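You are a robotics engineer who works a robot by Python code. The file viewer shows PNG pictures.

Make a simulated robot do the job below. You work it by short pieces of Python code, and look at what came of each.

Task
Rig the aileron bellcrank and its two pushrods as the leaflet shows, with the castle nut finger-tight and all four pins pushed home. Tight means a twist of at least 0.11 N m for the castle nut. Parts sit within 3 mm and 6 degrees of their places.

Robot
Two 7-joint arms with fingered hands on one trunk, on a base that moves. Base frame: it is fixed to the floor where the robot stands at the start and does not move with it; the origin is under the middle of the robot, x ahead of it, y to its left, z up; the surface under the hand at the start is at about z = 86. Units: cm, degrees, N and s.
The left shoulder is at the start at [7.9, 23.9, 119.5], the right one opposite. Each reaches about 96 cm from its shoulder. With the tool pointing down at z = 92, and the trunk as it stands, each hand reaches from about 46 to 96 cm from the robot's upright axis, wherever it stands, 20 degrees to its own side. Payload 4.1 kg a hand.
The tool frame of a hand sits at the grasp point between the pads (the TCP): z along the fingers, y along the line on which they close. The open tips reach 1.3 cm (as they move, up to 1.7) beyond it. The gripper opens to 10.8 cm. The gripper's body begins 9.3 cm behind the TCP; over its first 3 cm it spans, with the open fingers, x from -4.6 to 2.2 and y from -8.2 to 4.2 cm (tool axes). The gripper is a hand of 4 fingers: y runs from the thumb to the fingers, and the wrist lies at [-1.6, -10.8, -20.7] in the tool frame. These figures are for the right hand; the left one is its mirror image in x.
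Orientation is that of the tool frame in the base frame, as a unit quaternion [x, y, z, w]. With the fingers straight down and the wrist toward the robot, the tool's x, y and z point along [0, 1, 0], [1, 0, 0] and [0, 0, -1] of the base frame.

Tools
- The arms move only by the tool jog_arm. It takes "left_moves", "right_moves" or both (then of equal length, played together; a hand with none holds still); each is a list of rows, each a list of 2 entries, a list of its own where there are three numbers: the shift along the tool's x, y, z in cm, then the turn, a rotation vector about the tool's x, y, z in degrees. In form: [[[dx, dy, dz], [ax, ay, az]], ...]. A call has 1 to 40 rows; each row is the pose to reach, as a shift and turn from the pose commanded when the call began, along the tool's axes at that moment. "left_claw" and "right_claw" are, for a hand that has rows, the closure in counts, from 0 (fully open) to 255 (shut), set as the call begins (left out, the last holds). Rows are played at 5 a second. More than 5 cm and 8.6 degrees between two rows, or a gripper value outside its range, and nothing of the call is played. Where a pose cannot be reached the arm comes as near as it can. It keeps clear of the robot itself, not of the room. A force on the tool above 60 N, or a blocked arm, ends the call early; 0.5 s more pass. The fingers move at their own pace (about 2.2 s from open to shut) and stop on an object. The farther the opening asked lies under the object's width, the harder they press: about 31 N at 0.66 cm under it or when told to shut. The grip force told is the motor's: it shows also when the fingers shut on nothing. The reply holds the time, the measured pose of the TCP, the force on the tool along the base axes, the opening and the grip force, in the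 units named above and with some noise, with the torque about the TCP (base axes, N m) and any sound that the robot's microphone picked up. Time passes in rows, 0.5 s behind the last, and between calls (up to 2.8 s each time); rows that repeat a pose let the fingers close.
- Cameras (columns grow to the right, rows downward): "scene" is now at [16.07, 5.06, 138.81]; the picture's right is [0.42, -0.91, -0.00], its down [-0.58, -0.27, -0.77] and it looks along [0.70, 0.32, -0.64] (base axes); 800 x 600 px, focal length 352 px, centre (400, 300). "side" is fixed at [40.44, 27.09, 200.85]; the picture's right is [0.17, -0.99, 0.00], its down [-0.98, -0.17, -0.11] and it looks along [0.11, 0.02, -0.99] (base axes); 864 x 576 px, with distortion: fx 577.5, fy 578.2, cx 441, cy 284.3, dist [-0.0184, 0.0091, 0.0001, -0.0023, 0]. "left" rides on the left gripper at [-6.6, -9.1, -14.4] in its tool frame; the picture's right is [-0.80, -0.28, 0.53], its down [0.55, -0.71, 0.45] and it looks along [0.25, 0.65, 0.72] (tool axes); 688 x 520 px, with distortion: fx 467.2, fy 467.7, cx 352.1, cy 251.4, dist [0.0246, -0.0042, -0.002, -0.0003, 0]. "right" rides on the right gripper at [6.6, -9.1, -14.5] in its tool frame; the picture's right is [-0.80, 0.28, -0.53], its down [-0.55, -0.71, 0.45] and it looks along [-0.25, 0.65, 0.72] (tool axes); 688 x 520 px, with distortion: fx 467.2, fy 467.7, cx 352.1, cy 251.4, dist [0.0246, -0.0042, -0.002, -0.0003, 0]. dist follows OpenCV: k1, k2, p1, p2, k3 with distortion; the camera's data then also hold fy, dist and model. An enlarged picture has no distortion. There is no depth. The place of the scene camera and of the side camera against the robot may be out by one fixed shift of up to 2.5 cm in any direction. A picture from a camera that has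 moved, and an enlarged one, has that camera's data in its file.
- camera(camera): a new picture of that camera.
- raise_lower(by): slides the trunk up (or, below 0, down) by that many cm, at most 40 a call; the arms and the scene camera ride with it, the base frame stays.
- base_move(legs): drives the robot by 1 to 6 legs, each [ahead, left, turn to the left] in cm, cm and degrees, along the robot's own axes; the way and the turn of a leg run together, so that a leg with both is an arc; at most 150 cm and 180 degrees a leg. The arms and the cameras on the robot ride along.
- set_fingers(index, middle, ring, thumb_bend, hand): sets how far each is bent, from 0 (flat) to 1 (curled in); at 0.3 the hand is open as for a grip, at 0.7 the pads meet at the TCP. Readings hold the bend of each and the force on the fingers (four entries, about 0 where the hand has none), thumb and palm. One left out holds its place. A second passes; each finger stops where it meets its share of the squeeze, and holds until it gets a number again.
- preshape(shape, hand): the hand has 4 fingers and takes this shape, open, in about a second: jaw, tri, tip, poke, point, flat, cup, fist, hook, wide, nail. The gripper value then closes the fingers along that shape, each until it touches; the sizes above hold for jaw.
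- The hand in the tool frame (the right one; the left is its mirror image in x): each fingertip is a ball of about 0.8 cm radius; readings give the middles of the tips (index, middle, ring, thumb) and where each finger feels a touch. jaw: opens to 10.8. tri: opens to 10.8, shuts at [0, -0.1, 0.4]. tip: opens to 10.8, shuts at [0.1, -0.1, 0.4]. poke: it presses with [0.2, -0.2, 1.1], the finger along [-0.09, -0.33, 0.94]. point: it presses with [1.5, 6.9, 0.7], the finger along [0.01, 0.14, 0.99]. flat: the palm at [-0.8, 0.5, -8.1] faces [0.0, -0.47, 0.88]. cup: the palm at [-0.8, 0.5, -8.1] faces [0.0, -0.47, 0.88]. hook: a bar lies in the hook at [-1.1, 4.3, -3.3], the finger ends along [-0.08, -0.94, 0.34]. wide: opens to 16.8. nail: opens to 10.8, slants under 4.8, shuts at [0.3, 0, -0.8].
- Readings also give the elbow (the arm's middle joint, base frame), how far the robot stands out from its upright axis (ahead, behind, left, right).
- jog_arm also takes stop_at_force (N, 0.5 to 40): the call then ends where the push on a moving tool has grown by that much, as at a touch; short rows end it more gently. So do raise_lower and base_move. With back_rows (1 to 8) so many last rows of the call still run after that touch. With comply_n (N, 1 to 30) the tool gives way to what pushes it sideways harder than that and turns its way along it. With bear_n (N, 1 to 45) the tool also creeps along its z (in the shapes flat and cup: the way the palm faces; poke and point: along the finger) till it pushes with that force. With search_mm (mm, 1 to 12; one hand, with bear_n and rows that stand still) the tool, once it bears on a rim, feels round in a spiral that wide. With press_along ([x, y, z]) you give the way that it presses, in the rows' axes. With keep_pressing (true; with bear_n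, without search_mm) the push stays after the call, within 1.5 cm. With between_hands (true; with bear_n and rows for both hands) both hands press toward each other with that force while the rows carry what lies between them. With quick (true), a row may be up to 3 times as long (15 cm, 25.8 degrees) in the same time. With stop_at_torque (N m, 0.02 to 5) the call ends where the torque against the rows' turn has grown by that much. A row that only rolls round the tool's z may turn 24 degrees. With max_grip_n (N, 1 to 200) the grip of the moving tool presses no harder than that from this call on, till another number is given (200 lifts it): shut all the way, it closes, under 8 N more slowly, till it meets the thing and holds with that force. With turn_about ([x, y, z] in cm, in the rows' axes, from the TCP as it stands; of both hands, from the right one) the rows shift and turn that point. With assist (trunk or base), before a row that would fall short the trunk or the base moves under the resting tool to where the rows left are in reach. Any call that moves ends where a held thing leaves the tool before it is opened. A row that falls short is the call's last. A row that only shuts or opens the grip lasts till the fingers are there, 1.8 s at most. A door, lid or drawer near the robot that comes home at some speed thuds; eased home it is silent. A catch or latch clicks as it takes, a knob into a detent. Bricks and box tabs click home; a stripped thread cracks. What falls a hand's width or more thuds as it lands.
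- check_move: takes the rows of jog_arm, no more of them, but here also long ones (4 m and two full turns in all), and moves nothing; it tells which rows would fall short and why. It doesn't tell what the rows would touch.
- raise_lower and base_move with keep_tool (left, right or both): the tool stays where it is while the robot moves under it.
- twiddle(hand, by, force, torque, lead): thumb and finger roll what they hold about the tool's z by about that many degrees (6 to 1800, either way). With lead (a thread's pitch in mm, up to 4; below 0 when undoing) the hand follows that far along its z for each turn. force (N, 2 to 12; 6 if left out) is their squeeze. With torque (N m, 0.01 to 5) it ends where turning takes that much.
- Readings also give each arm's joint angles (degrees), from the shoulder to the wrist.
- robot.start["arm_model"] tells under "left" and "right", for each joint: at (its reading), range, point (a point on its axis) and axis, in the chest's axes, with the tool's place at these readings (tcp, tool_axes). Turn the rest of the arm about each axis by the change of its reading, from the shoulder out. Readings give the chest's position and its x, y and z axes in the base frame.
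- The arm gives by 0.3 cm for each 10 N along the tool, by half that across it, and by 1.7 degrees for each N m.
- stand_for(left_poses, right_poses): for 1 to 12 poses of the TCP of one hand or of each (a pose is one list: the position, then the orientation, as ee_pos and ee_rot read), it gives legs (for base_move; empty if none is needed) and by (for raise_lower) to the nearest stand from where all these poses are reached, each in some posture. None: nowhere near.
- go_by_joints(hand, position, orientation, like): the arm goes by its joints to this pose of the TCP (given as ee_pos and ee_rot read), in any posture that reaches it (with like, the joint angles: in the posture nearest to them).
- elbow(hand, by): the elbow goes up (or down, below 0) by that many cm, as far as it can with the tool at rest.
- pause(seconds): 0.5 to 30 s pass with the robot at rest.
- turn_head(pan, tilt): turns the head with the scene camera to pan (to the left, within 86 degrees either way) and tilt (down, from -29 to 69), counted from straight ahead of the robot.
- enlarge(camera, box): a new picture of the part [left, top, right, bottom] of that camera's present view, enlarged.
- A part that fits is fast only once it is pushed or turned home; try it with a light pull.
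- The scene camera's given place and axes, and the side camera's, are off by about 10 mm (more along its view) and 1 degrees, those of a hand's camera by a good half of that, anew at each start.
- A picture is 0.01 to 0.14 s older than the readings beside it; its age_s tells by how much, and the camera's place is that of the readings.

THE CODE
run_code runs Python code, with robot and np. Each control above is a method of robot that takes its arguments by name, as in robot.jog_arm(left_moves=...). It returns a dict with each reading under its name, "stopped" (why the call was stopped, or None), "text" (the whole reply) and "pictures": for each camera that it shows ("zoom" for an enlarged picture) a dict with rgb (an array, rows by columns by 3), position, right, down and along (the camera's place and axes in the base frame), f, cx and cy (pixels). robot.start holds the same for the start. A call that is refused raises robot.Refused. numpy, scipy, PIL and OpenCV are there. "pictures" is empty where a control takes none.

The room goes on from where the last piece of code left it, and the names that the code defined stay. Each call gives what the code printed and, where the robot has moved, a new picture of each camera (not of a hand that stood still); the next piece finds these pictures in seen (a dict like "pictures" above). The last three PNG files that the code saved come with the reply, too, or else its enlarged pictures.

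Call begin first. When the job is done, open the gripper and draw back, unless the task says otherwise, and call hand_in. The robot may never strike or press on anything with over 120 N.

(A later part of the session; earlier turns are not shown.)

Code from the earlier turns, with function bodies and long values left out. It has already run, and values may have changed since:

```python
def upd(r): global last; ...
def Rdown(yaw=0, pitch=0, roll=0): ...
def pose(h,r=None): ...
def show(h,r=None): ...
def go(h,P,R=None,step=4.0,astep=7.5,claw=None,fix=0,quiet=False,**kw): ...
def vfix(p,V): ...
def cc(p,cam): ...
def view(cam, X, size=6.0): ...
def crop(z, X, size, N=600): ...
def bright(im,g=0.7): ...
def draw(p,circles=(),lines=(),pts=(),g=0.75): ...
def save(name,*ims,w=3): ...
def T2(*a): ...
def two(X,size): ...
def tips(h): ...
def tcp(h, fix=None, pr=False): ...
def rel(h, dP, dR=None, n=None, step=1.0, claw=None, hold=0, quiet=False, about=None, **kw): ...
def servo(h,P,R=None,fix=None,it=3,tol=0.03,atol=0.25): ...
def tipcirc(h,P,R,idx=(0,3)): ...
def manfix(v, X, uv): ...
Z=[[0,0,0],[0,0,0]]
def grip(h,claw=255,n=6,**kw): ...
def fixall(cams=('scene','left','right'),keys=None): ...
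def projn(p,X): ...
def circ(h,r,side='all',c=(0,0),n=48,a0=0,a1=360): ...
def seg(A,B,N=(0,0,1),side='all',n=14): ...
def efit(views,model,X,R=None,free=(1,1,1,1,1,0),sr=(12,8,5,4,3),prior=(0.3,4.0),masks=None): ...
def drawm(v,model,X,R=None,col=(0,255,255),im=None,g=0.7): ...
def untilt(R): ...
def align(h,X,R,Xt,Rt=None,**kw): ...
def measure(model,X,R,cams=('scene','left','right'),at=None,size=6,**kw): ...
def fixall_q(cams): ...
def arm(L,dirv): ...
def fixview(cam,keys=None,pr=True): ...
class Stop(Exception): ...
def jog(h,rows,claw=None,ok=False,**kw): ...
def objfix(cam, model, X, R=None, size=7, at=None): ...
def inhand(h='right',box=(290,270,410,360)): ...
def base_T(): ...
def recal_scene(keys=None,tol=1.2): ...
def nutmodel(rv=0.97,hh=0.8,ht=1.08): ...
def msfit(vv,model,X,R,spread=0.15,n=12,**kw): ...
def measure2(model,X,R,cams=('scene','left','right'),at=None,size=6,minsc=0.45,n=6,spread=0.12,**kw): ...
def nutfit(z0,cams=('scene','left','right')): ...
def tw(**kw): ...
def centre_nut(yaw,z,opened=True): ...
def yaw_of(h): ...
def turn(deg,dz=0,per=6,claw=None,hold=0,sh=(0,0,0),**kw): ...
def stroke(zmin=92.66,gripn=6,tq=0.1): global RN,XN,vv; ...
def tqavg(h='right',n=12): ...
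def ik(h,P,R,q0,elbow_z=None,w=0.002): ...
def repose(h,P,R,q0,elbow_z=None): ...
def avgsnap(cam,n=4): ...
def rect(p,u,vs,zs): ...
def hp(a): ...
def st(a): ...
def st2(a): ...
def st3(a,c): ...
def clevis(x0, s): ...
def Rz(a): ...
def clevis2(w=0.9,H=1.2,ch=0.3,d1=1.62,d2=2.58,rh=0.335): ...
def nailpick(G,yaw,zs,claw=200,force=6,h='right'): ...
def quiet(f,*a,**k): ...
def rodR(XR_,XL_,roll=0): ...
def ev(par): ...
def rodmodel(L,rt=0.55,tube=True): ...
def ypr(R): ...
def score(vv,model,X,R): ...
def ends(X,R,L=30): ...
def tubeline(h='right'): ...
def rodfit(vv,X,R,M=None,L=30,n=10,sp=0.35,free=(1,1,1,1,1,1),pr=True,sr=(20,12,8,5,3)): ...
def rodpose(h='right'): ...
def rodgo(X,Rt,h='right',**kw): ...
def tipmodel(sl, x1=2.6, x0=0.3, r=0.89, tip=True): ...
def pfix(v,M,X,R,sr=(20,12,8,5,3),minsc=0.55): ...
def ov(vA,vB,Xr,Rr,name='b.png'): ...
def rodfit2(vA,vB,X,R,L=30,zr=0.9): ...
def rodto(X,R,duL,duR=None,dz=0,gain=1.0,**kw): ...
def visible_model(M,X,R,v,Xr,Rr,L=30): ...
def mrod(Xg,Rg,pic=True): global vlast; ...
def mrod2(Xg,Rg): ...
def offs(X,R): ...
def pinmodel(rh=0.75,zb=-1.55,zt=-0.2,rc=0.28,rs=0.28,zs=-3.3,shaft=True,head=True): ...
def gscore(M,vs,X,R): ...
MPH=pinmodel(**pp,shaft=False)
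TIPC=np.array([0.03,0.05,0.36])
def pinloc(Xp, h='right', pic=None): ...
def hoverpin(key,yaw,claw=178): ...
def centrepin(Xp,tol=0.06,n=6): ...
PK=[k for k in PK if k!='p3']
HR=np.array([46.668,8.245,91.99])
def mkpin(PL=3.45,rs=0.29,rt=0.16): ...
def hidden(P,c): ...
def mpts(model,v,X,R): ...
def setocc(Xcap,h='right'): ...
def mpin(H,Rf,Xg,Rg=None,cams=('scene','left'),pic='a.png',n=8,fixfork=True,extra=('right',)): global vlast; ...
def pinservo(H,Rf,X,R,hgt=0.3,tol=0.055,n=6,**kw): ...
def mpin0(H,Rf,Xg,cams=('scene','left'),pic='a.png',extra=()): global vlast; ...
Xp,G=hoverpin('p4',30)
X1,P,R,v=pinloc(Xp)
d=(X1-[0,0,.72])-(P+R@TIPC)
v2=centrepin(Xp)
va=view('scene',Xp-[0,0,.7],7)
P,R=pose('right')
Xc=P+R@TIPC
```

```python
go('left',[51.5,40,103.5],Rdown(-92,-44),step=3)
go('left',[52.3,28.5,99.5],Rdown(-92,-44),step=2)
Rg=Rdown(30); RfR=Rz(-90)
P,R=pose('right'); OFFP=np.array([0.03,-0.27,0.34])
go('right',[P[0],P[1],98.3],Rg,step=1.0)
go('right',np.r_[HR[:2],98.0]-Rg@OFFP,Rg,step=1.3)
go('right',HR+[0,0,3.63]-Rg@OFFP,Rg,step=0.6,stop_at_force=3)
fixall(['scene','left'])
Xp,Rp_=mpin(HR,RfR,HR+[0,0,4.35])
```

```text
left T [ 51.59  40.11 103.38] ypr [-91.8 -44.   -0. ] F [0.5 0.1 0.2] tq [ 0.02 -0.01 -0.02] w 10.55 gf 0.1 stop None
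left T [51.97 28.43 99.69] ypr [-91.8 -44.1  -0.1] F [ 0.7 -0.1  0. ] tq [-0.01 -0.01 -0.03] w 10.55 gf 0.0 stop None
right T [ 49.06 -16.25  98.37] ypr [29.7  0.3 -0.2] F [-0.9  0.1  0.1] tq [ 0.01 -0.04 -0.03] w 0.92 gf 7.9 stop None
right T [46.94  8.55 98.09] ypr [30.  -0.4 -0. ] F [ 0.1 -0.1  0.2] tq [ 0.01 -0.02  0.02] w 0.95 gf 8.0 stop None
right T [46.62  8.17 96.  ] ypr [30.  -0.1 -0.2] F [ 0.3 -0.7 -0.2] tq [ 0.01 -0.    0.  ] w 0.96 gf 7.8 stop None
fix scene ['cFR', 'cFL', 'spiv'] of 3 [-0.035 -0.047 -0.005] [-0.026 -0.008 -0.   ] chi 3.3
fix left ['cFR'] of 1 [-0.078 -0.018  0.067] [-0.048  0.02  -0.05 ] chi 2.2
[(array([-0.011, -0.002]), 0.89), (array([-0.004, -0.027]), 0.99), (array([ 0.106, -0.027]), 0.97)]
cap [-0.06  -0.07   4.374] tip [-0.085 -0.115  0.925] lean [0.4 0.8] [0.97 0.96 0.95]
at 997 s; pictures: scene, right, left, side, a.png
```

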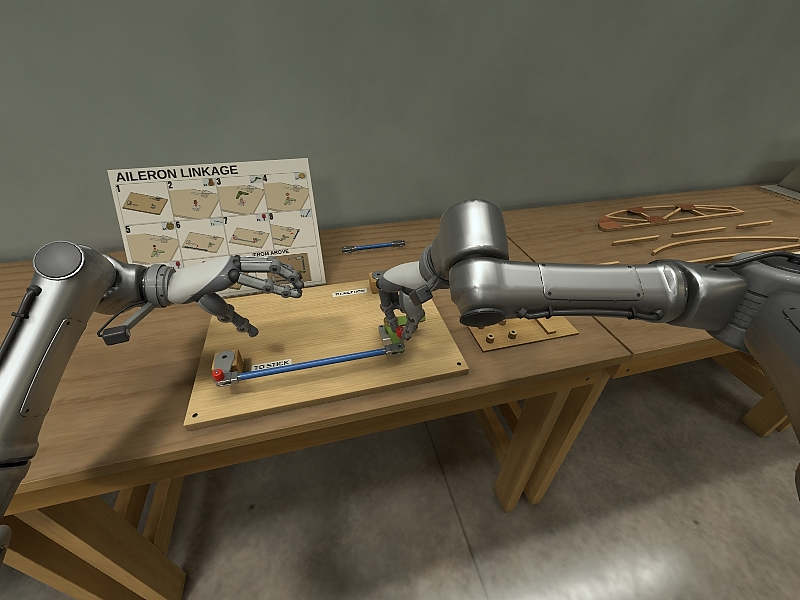

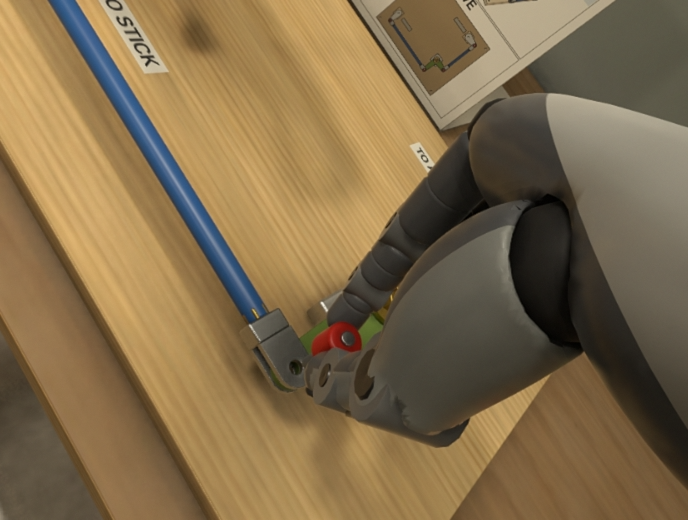

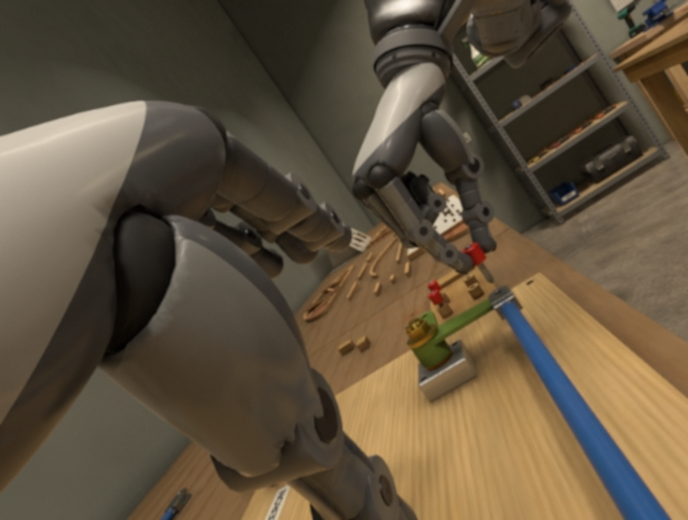

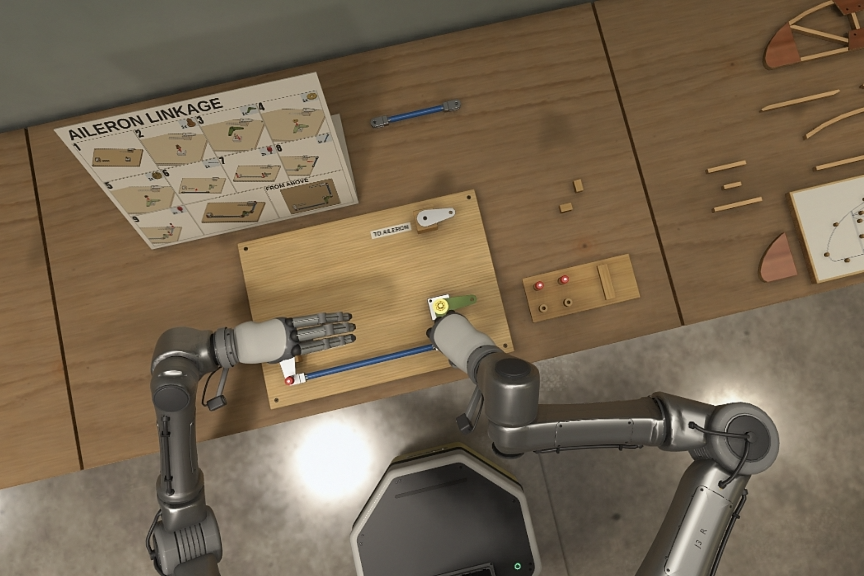

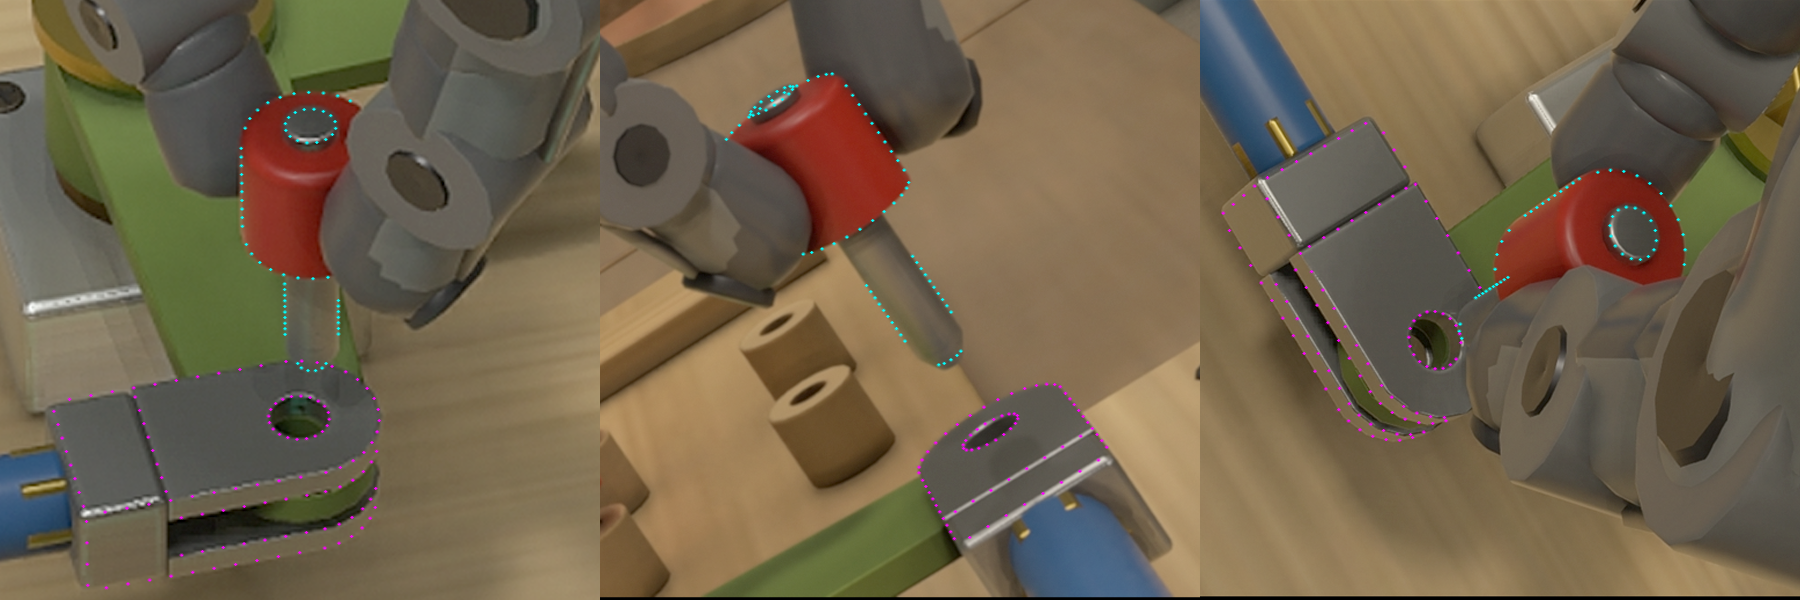

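```python
Xp,Rp_=pinservo(HR,RfR,Xp,Rp_)
show('right')
```

```text
[(array([-0.01 , -0.014]), 0.87), (array([ 0.002, -0.069]), 1.0), (array([0.266, 0.089]), 0.89)]
cap [-0.01   0.008  3.917] tip [-0.015 -0.049  0.468] lean [0.1 0.9] [0.98 0.98 0.53]
[(array([ 0.   , -0.012]), 0.87), (array([ 0.002, -0.038]), 1.0), (array([ 0.094, -0.052]), 0.94)]
cap [0.014 0.01  3.778] tip [-0.004 -0.056  0.329] lean [0.3 1.1] [0.99 0.97 0.61]
[(array([-0.001, -0.01 ]), 0.87), (array([ 0.002, -0.069]), 1.0), (array([ 0.088, -0.056]), 0.95)]
cap [0.021 0.012 3.788] tip [-0.005 -0.054  0.338] lean [0.4 1.1] [0.99 0.96 0.63]
right T [46.73  8.41 95.46] ypr [30.   0.  -0.4] F [0.3 0.1 0. ] tq [ 0.01 -0.01 -0.02] w 0.96 gf 8.6 stop None
at 1000 s; pictures: scene, right, side, a.png
```

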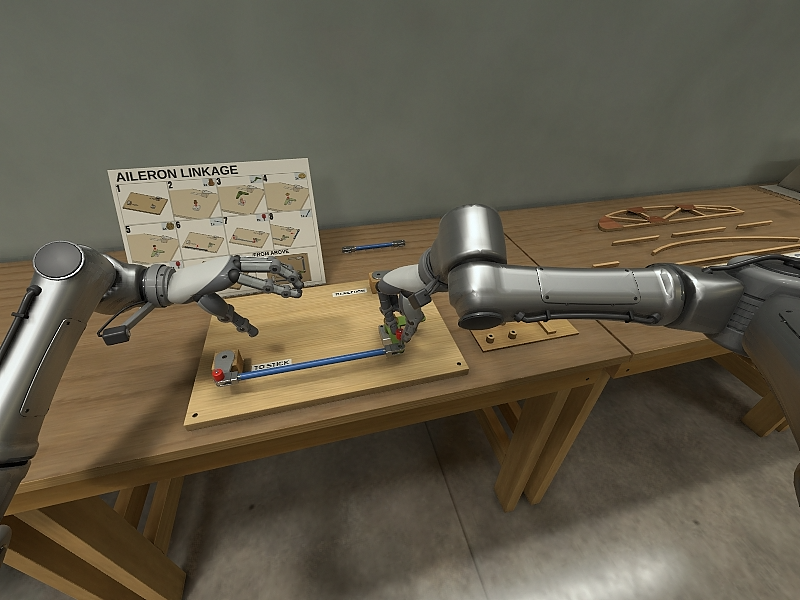

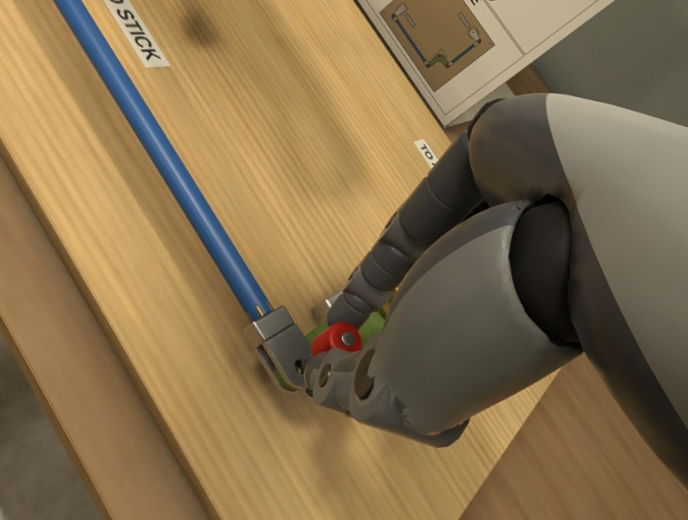

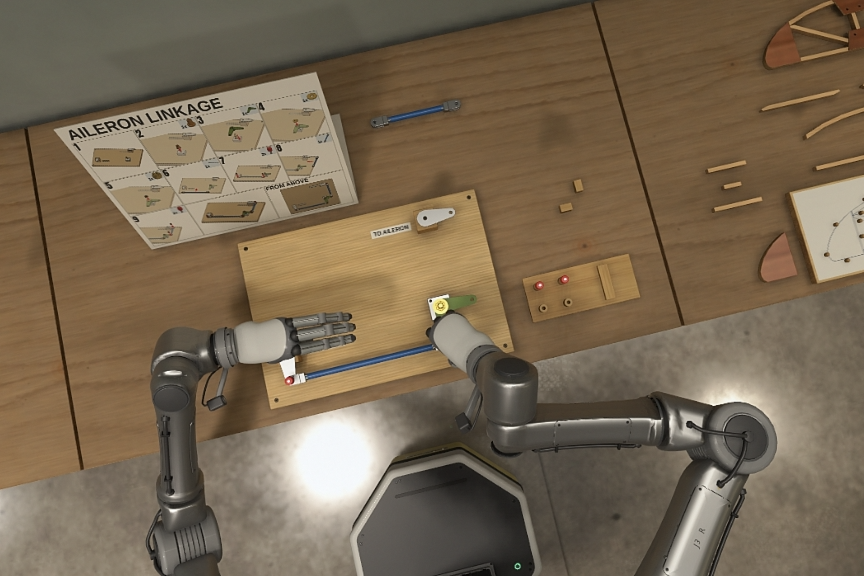

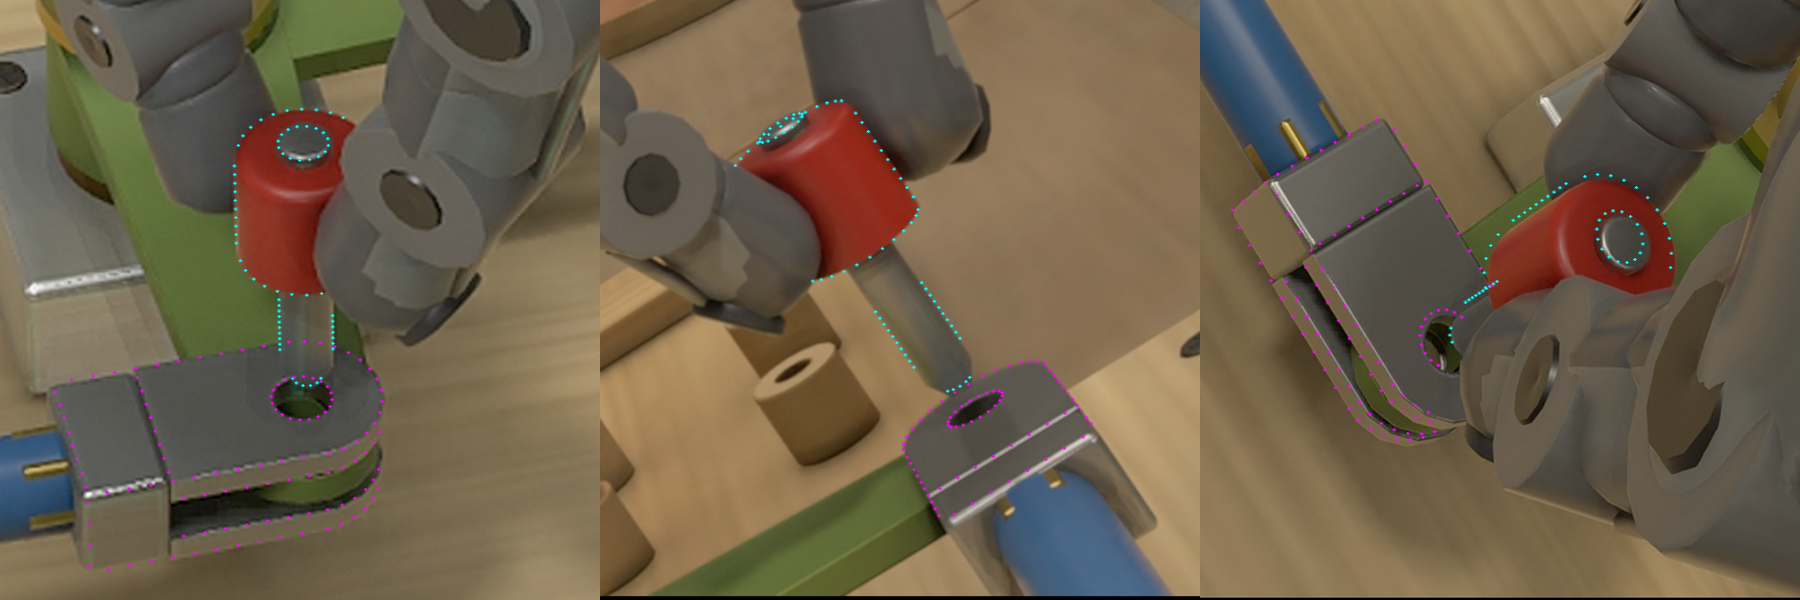

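```python
r=rel('right',[0,0.02,-0.65],n=4,stop_at_force=2.5)
Xp,Rp_=mpin(HR,RfR,Xp-[0,0,0.65],Rp_)
if not r['stopped'] and np.linalg.norm((Xp-HR)[:2])<0.12:
    r=rel('right',[0,0,-0.7],n=5,stop_at_force=2.5)
    Xp,Rp_=mpin(HR,RfR,Xp-[0,0,0.6],Rp_)
```

```text
right T [46.85  8.19 94.84] ypr [30.1 -0.1 -0.2] F [ 0.2  0.6 -0.4] tq [-0.   -0.01  0.  ] w 0.96 gf 8.3 stop None
[(array([-0.02 , -0.018]), 0.87), (array([-0.006, -0.059]), 1.0), (array([ 0.225, -0.025]), 0.95)]
cap [ 0.034 -0.097  3.262] tip [-0.018 -0.039 -0.187] lean [ 0.9 -1. ] [0.98 1.   0.55]
right T [46.89  8.16 94.43] ypr [29.9  0.  -0.3] F [-0.3  0.3 -0.5] tq [0.   0.   0.01] w 0.97 gf 7.9 stop stopped in row 5 (right hand): the force on the tool changed by as much as was asked; the commanded pose now lies on the row's line, as far along as the tool got
[(array([-0.025, -0.014]), 0.87), (array([-0.02 , -0.069]), 1.0), (array([0.149, 0.044]), 0.96)]
cap [ 0.101 -0.055  2.841] tip [ 0.    -0.007 -0.607] lean [ 1.7 -0.8] [0.87 0.99 0.91]
at 1003 s; pictures: scene, right, side, a.png
```

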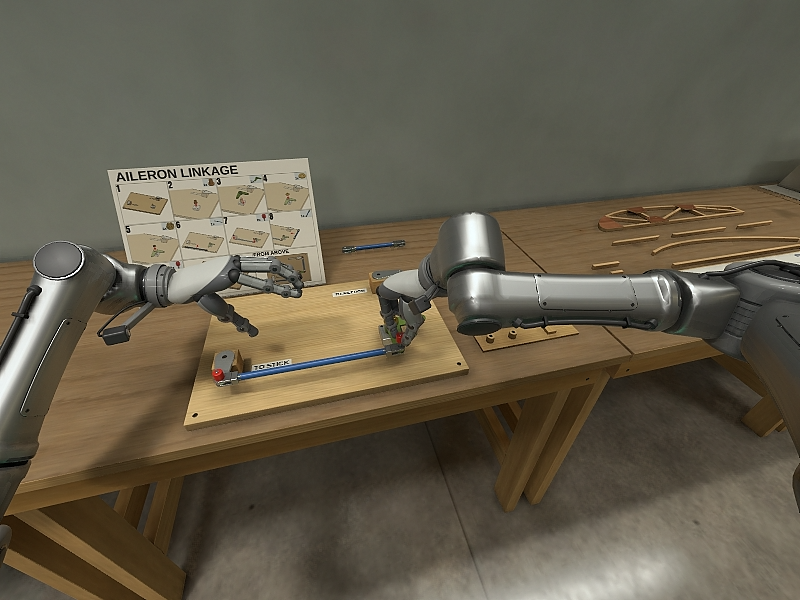

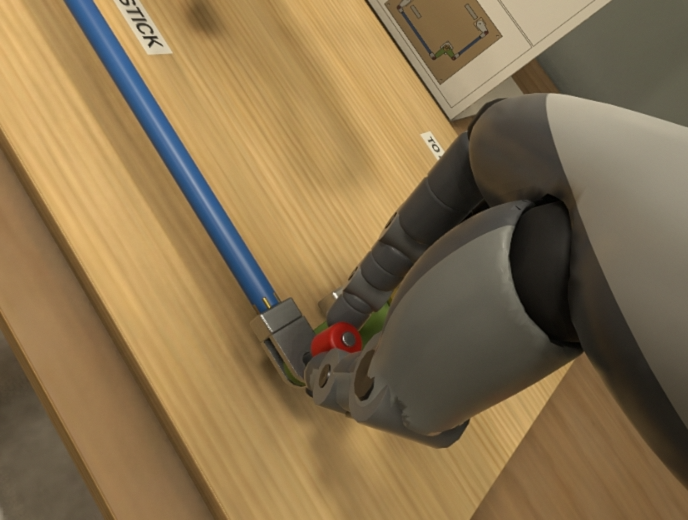

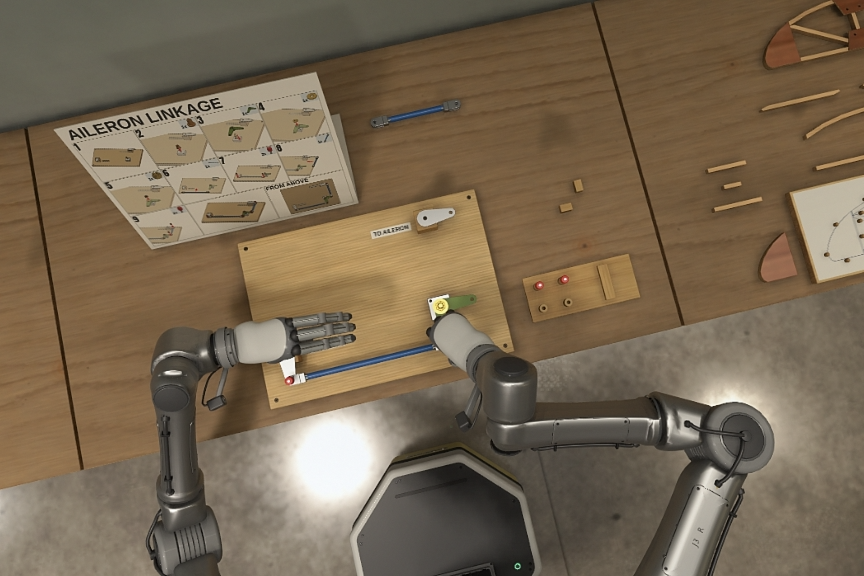

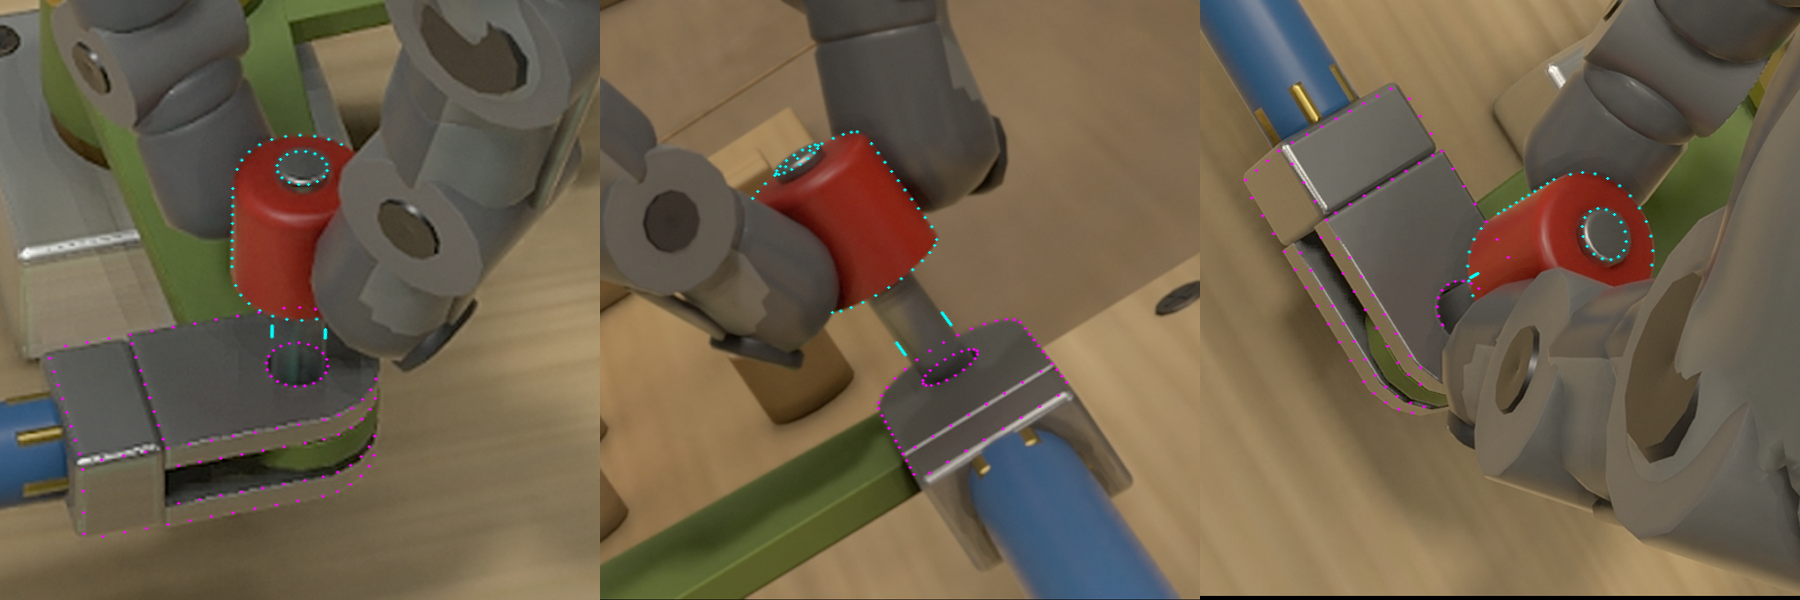

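```python
grip('right',255,4,max_grip_n=13)
r=rel('right',[-0.04,0.03,-1.25],n=9,stop_at_force=9)
print(r['text'][-400:])
Xp,Rp_=mpin0(HR,RfR,HR+[0,0,2.1],extra=('right',))
```

```text
right T [46.87  8.15 94.43] ypr [29.9  0.  -0.3] F [-0.1  0.1  0. ] tq [ 0.03 -0.01 -0.01] w 0.99 gf 13.3 stop None
   tips [[0.1, 1.02, 0.41], [-0.06, -1.45, 0.27]] [11.9, 0.0, 0.1, 0.0, 12.1, 0.0]
right T [46.74  8.31 93.6 ] ypr [30.  -0.1 -0.4] F [ 0.1 -0.5  7.2] tq [-0.01  0.02  0.  ] w 0.99 gf 13.1 stop None
.9, -68.0, 52.9]
right_elbow: [31.73, -17.6, 110.87]
right joints allow a turn about the tool's z of: [110.0, -220.0]
trunk travel left (down, up): [-69.0, 25.0]
robot x, y, heading: [-20.15, 15.59, 23.5]
stands out: [71.8, 28.9, 46.3, 57.8]
chest position: [-19.71, 15.47, 118.3]
chest axes: [[0.9188, 0.3948, -0.0037], [-0.3948, 0.9188, 0.0001], [0.0034, 0.0014, 1.0]]
head pan, tilt: [-15.1, 38.0]
[(array([-0.08,  0.08]), 0.82), (array([-0.012,  0.221]), 0.95), (array([0.078, 0.081]), 0.83)] cap [-0.044  0.054  2.116] gap 0.566 lean [-0.7 -0.1] [0.82 0.83 0.68]
at 1006 s; pictures: scene, right, side, a.png
```

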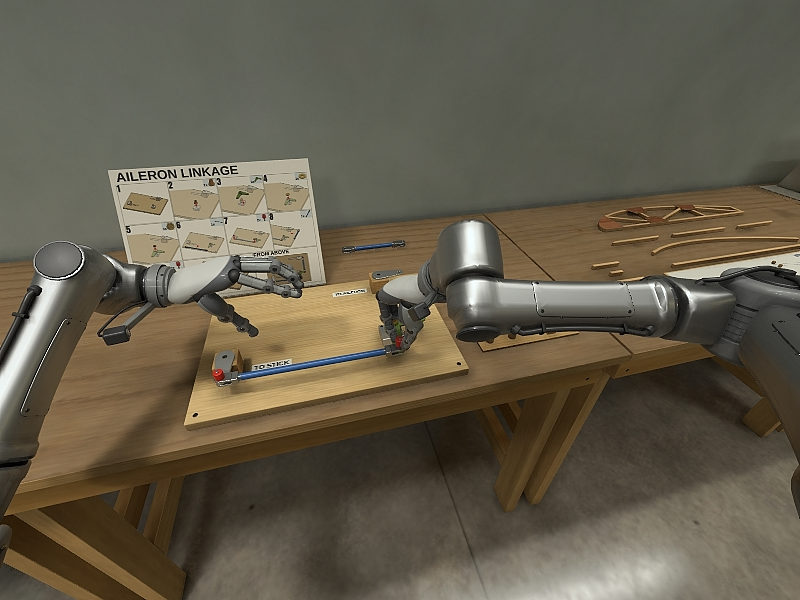

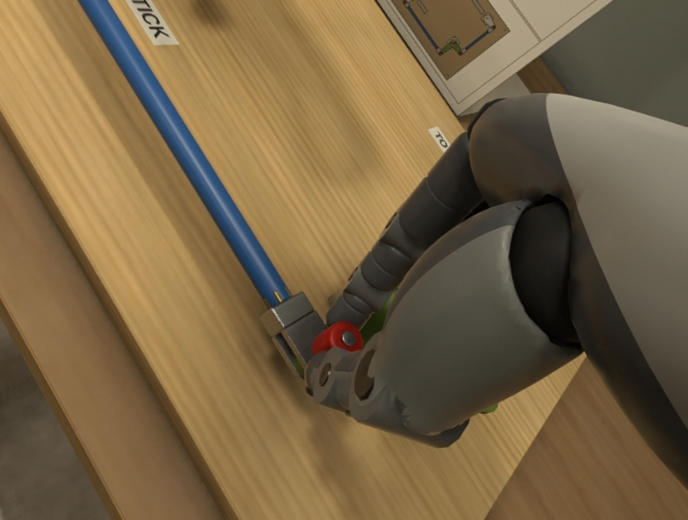

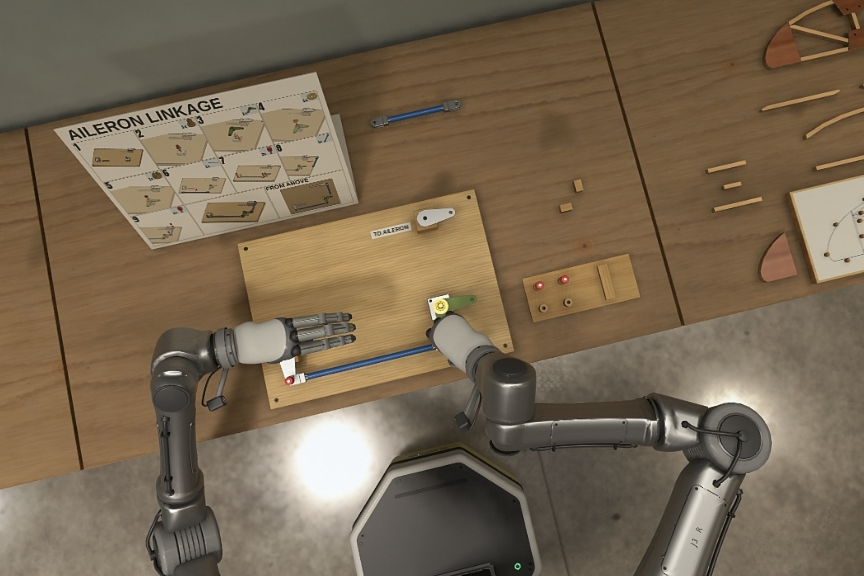

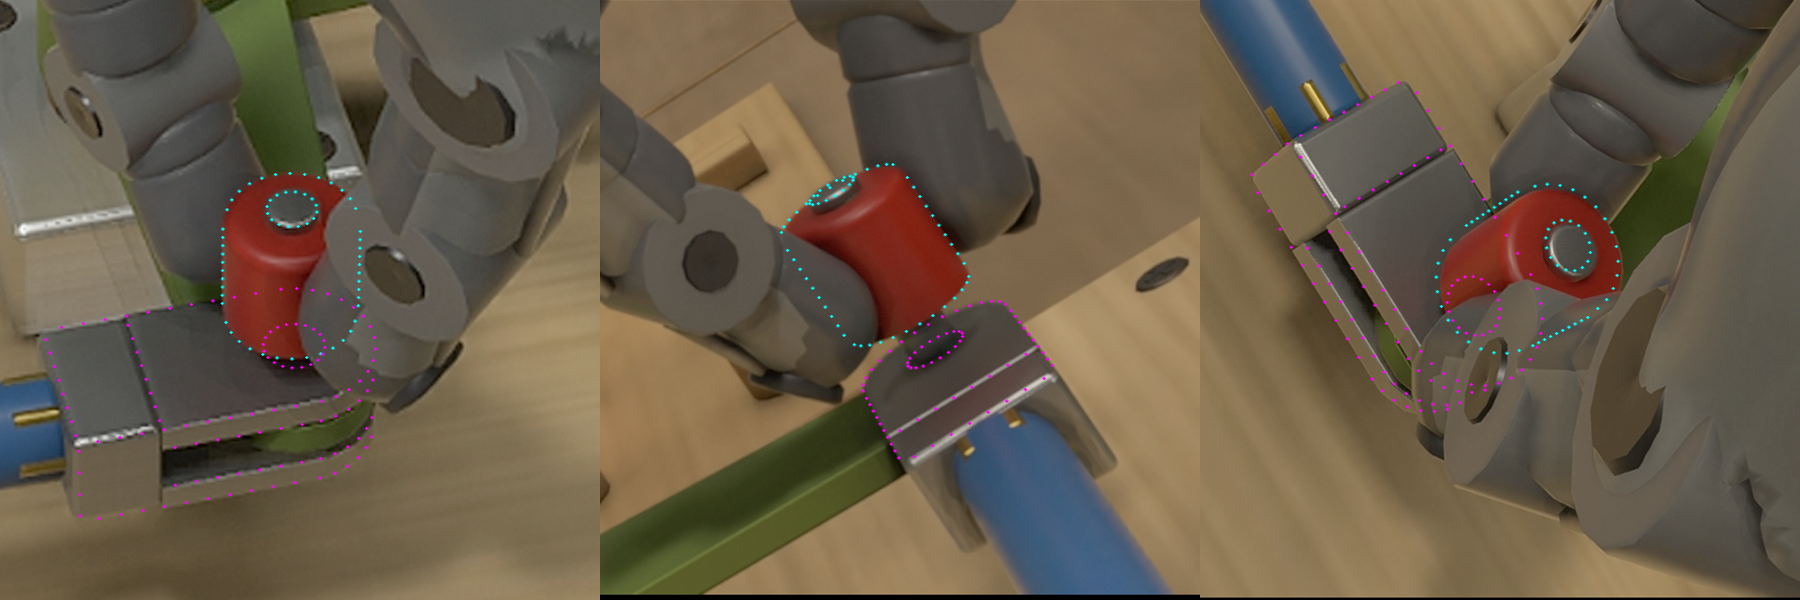

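```python
rel('right',[0,0,0.2],n=2)
grip('right',178,6)
rel('right',[0,0,5],step=1)
r=upd(robot.preshape(shape='poke',hand='right'))
jog('right',[Z]*6); print(tips('right'))
PB=np.array([0.26,-0.17,0.3]); Rk=Rdown(30,-28); fw=np.array([np.cos(np.radians(30)),np.sin(np.radians(30)),0])
Xp,Rp_=mpin0(HR,RfR,HR+[0,0,2.1])
go('right',Xp+[0,0,3.0]+0.1*fw-Rk@PB,Rk,step=1.5,astep=5)
go('right',Xp+[0,0,1.4]+0.1*fw-Rk@PB,Rk,step=0.5,astep=5,stop_at_force=3)
print(tips('right'))
save('b.png',*[view(c,Xp,7) for c in ('scene','left','right')])
```

```text
right T [46.71  8.37 93.65] ypr [30.1  0.  -0.4] F [ 1.1 -0.4  3.2] tq [-0.03 -0.03 -0.03] w 0.99 gf 13.0 stop None
right T [46.74  8.31 93.46] ypr [30.   0.  -0.3] F [-0.  -0.1  0.9] tq [0.01 0.02 0.01] w 3.46 gf 0.0 stop None
   tips [[-0.02, 2.39, 0.38], [-0.22, -2.47, 0.3]] [0.0, 0.0, 0.0, 0.1, 0.0, 0.0]
right T [46.77  8.33 98.28] ypr [30.   0.  -0.3] F [ 0.9  0.3 -0.1] tq [ 0.01 -0.03  0.  ] w 3.46 gf 0.1 stop None
[[ 0.37  0.    0.29]
 [-0.9  -0.39 -5.11]
 [-2.74 -0.76 -5.98]
 [ 0.63 -0.25 -4.37]]
[(array([-0.022, -0.005]), 0.86), (array([-0.008, -0.014]), 0.98)] cap [-0.024  0.038  2.126] gap 0.576 lean [-0.7 -0.1] [1.   0.98]
right T [46.78  7.94 97.5 ] ypr [ 30.2 -27.7  -0.1] F [-0.3 -0.1 -0.1] tq [0.02 0.04 0.06] w 0.01 gf 0.1 stop None
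right T [46.87  8.14 96.12] ypr [ 29.5 -28.3  -0. ] F [ 0.4 -0.2 -0.1] tq [ 0.02 -0.01  0.01] w 0.01 gf 0.1 stop None
[[ 0.37  0.    0.29]
 [-0.9  -0.39 -5.11]
 [-2.74 -0.76 -5.98]
 [ 0.63 -0.25 -4.37]]
at 1017 s; pictures: scene, right, side, a.png, b.png
```

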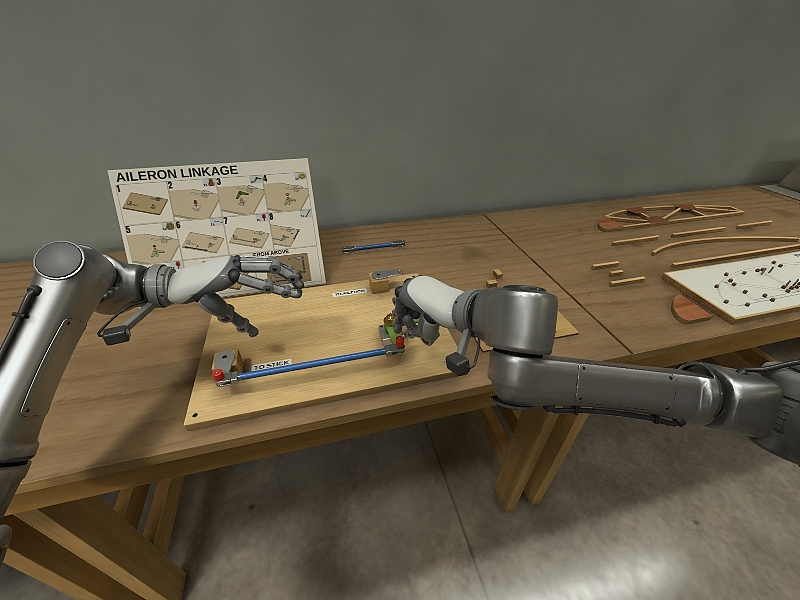

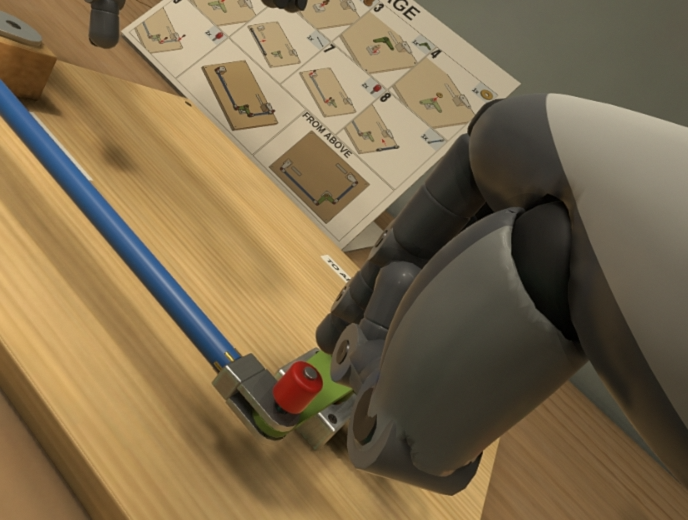

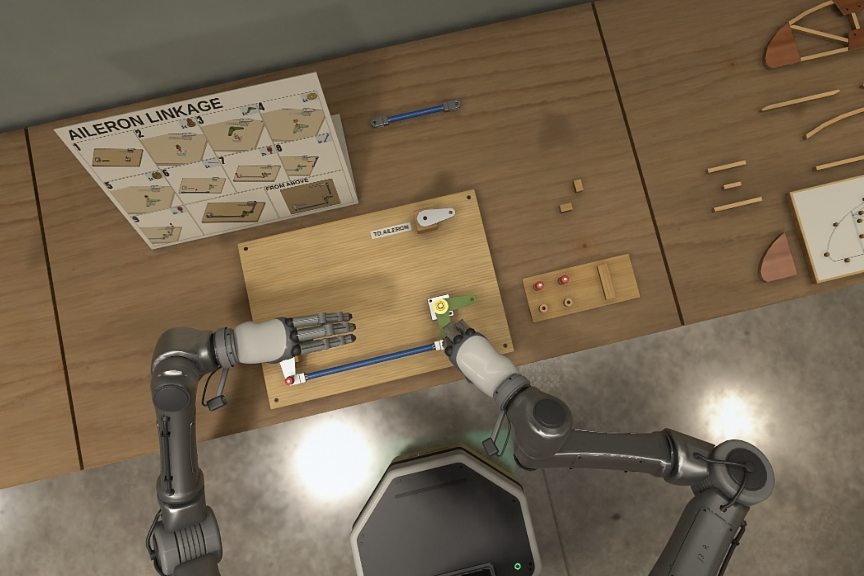

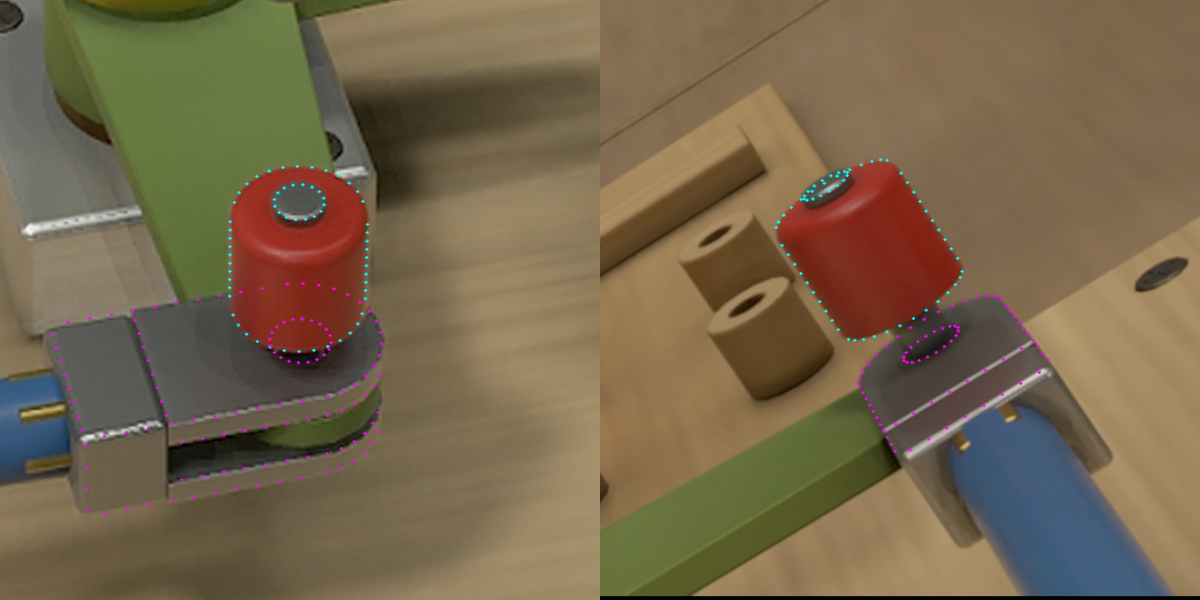

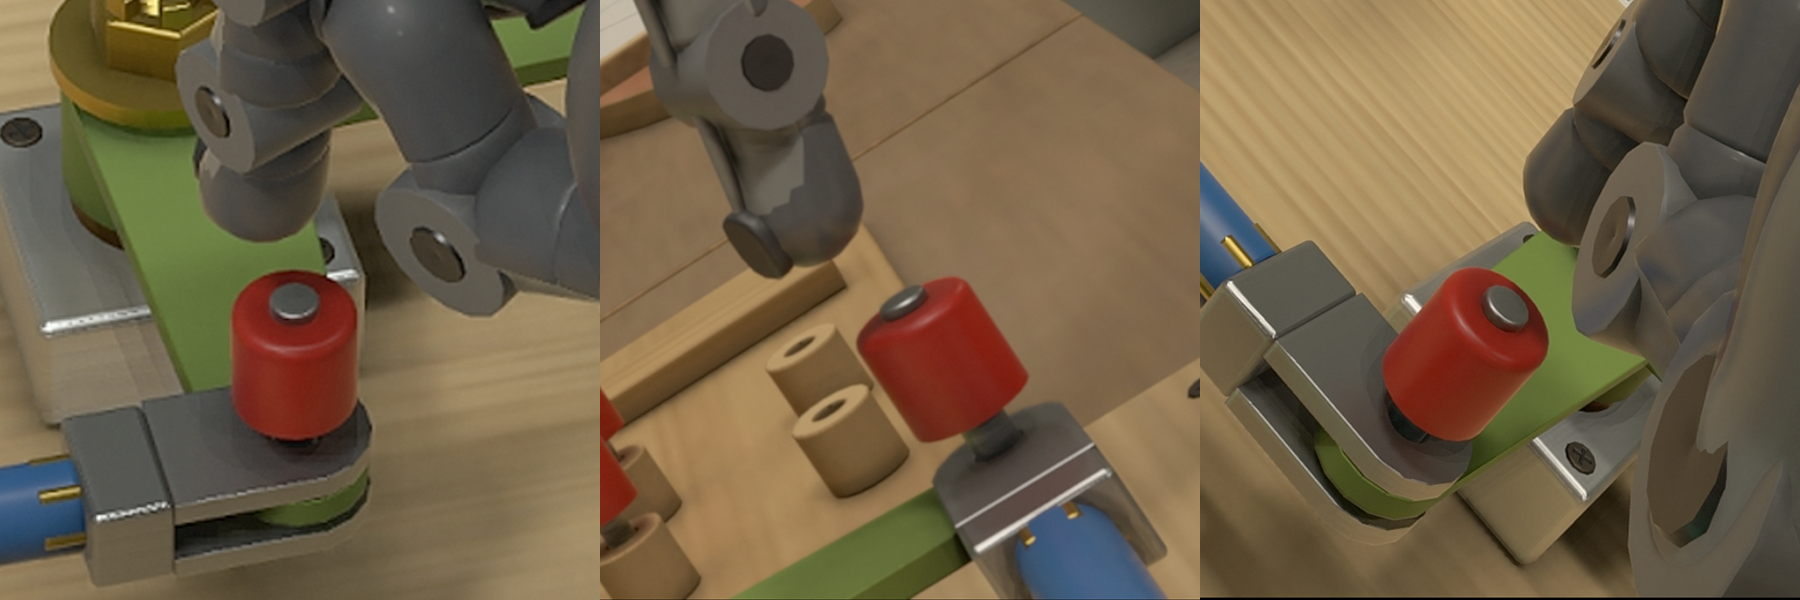

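```python
rel('right',[-0.27,-0.22,-0.3],n=3,stop_at_force=3)
save('b.png',*[view(c,Xp,7) for c in ('scene','left','right')])
```

```text
right T [46.69  8.03 95.8 ] ypr [ 29.6 -28.3   0.2] F [ 0.8 -0.6  0.3] tq [0.01 0.02 0.02] w 0.01 gf 0.1 stop None
at 1018 s; pictures: scene, right, side, b.png
```

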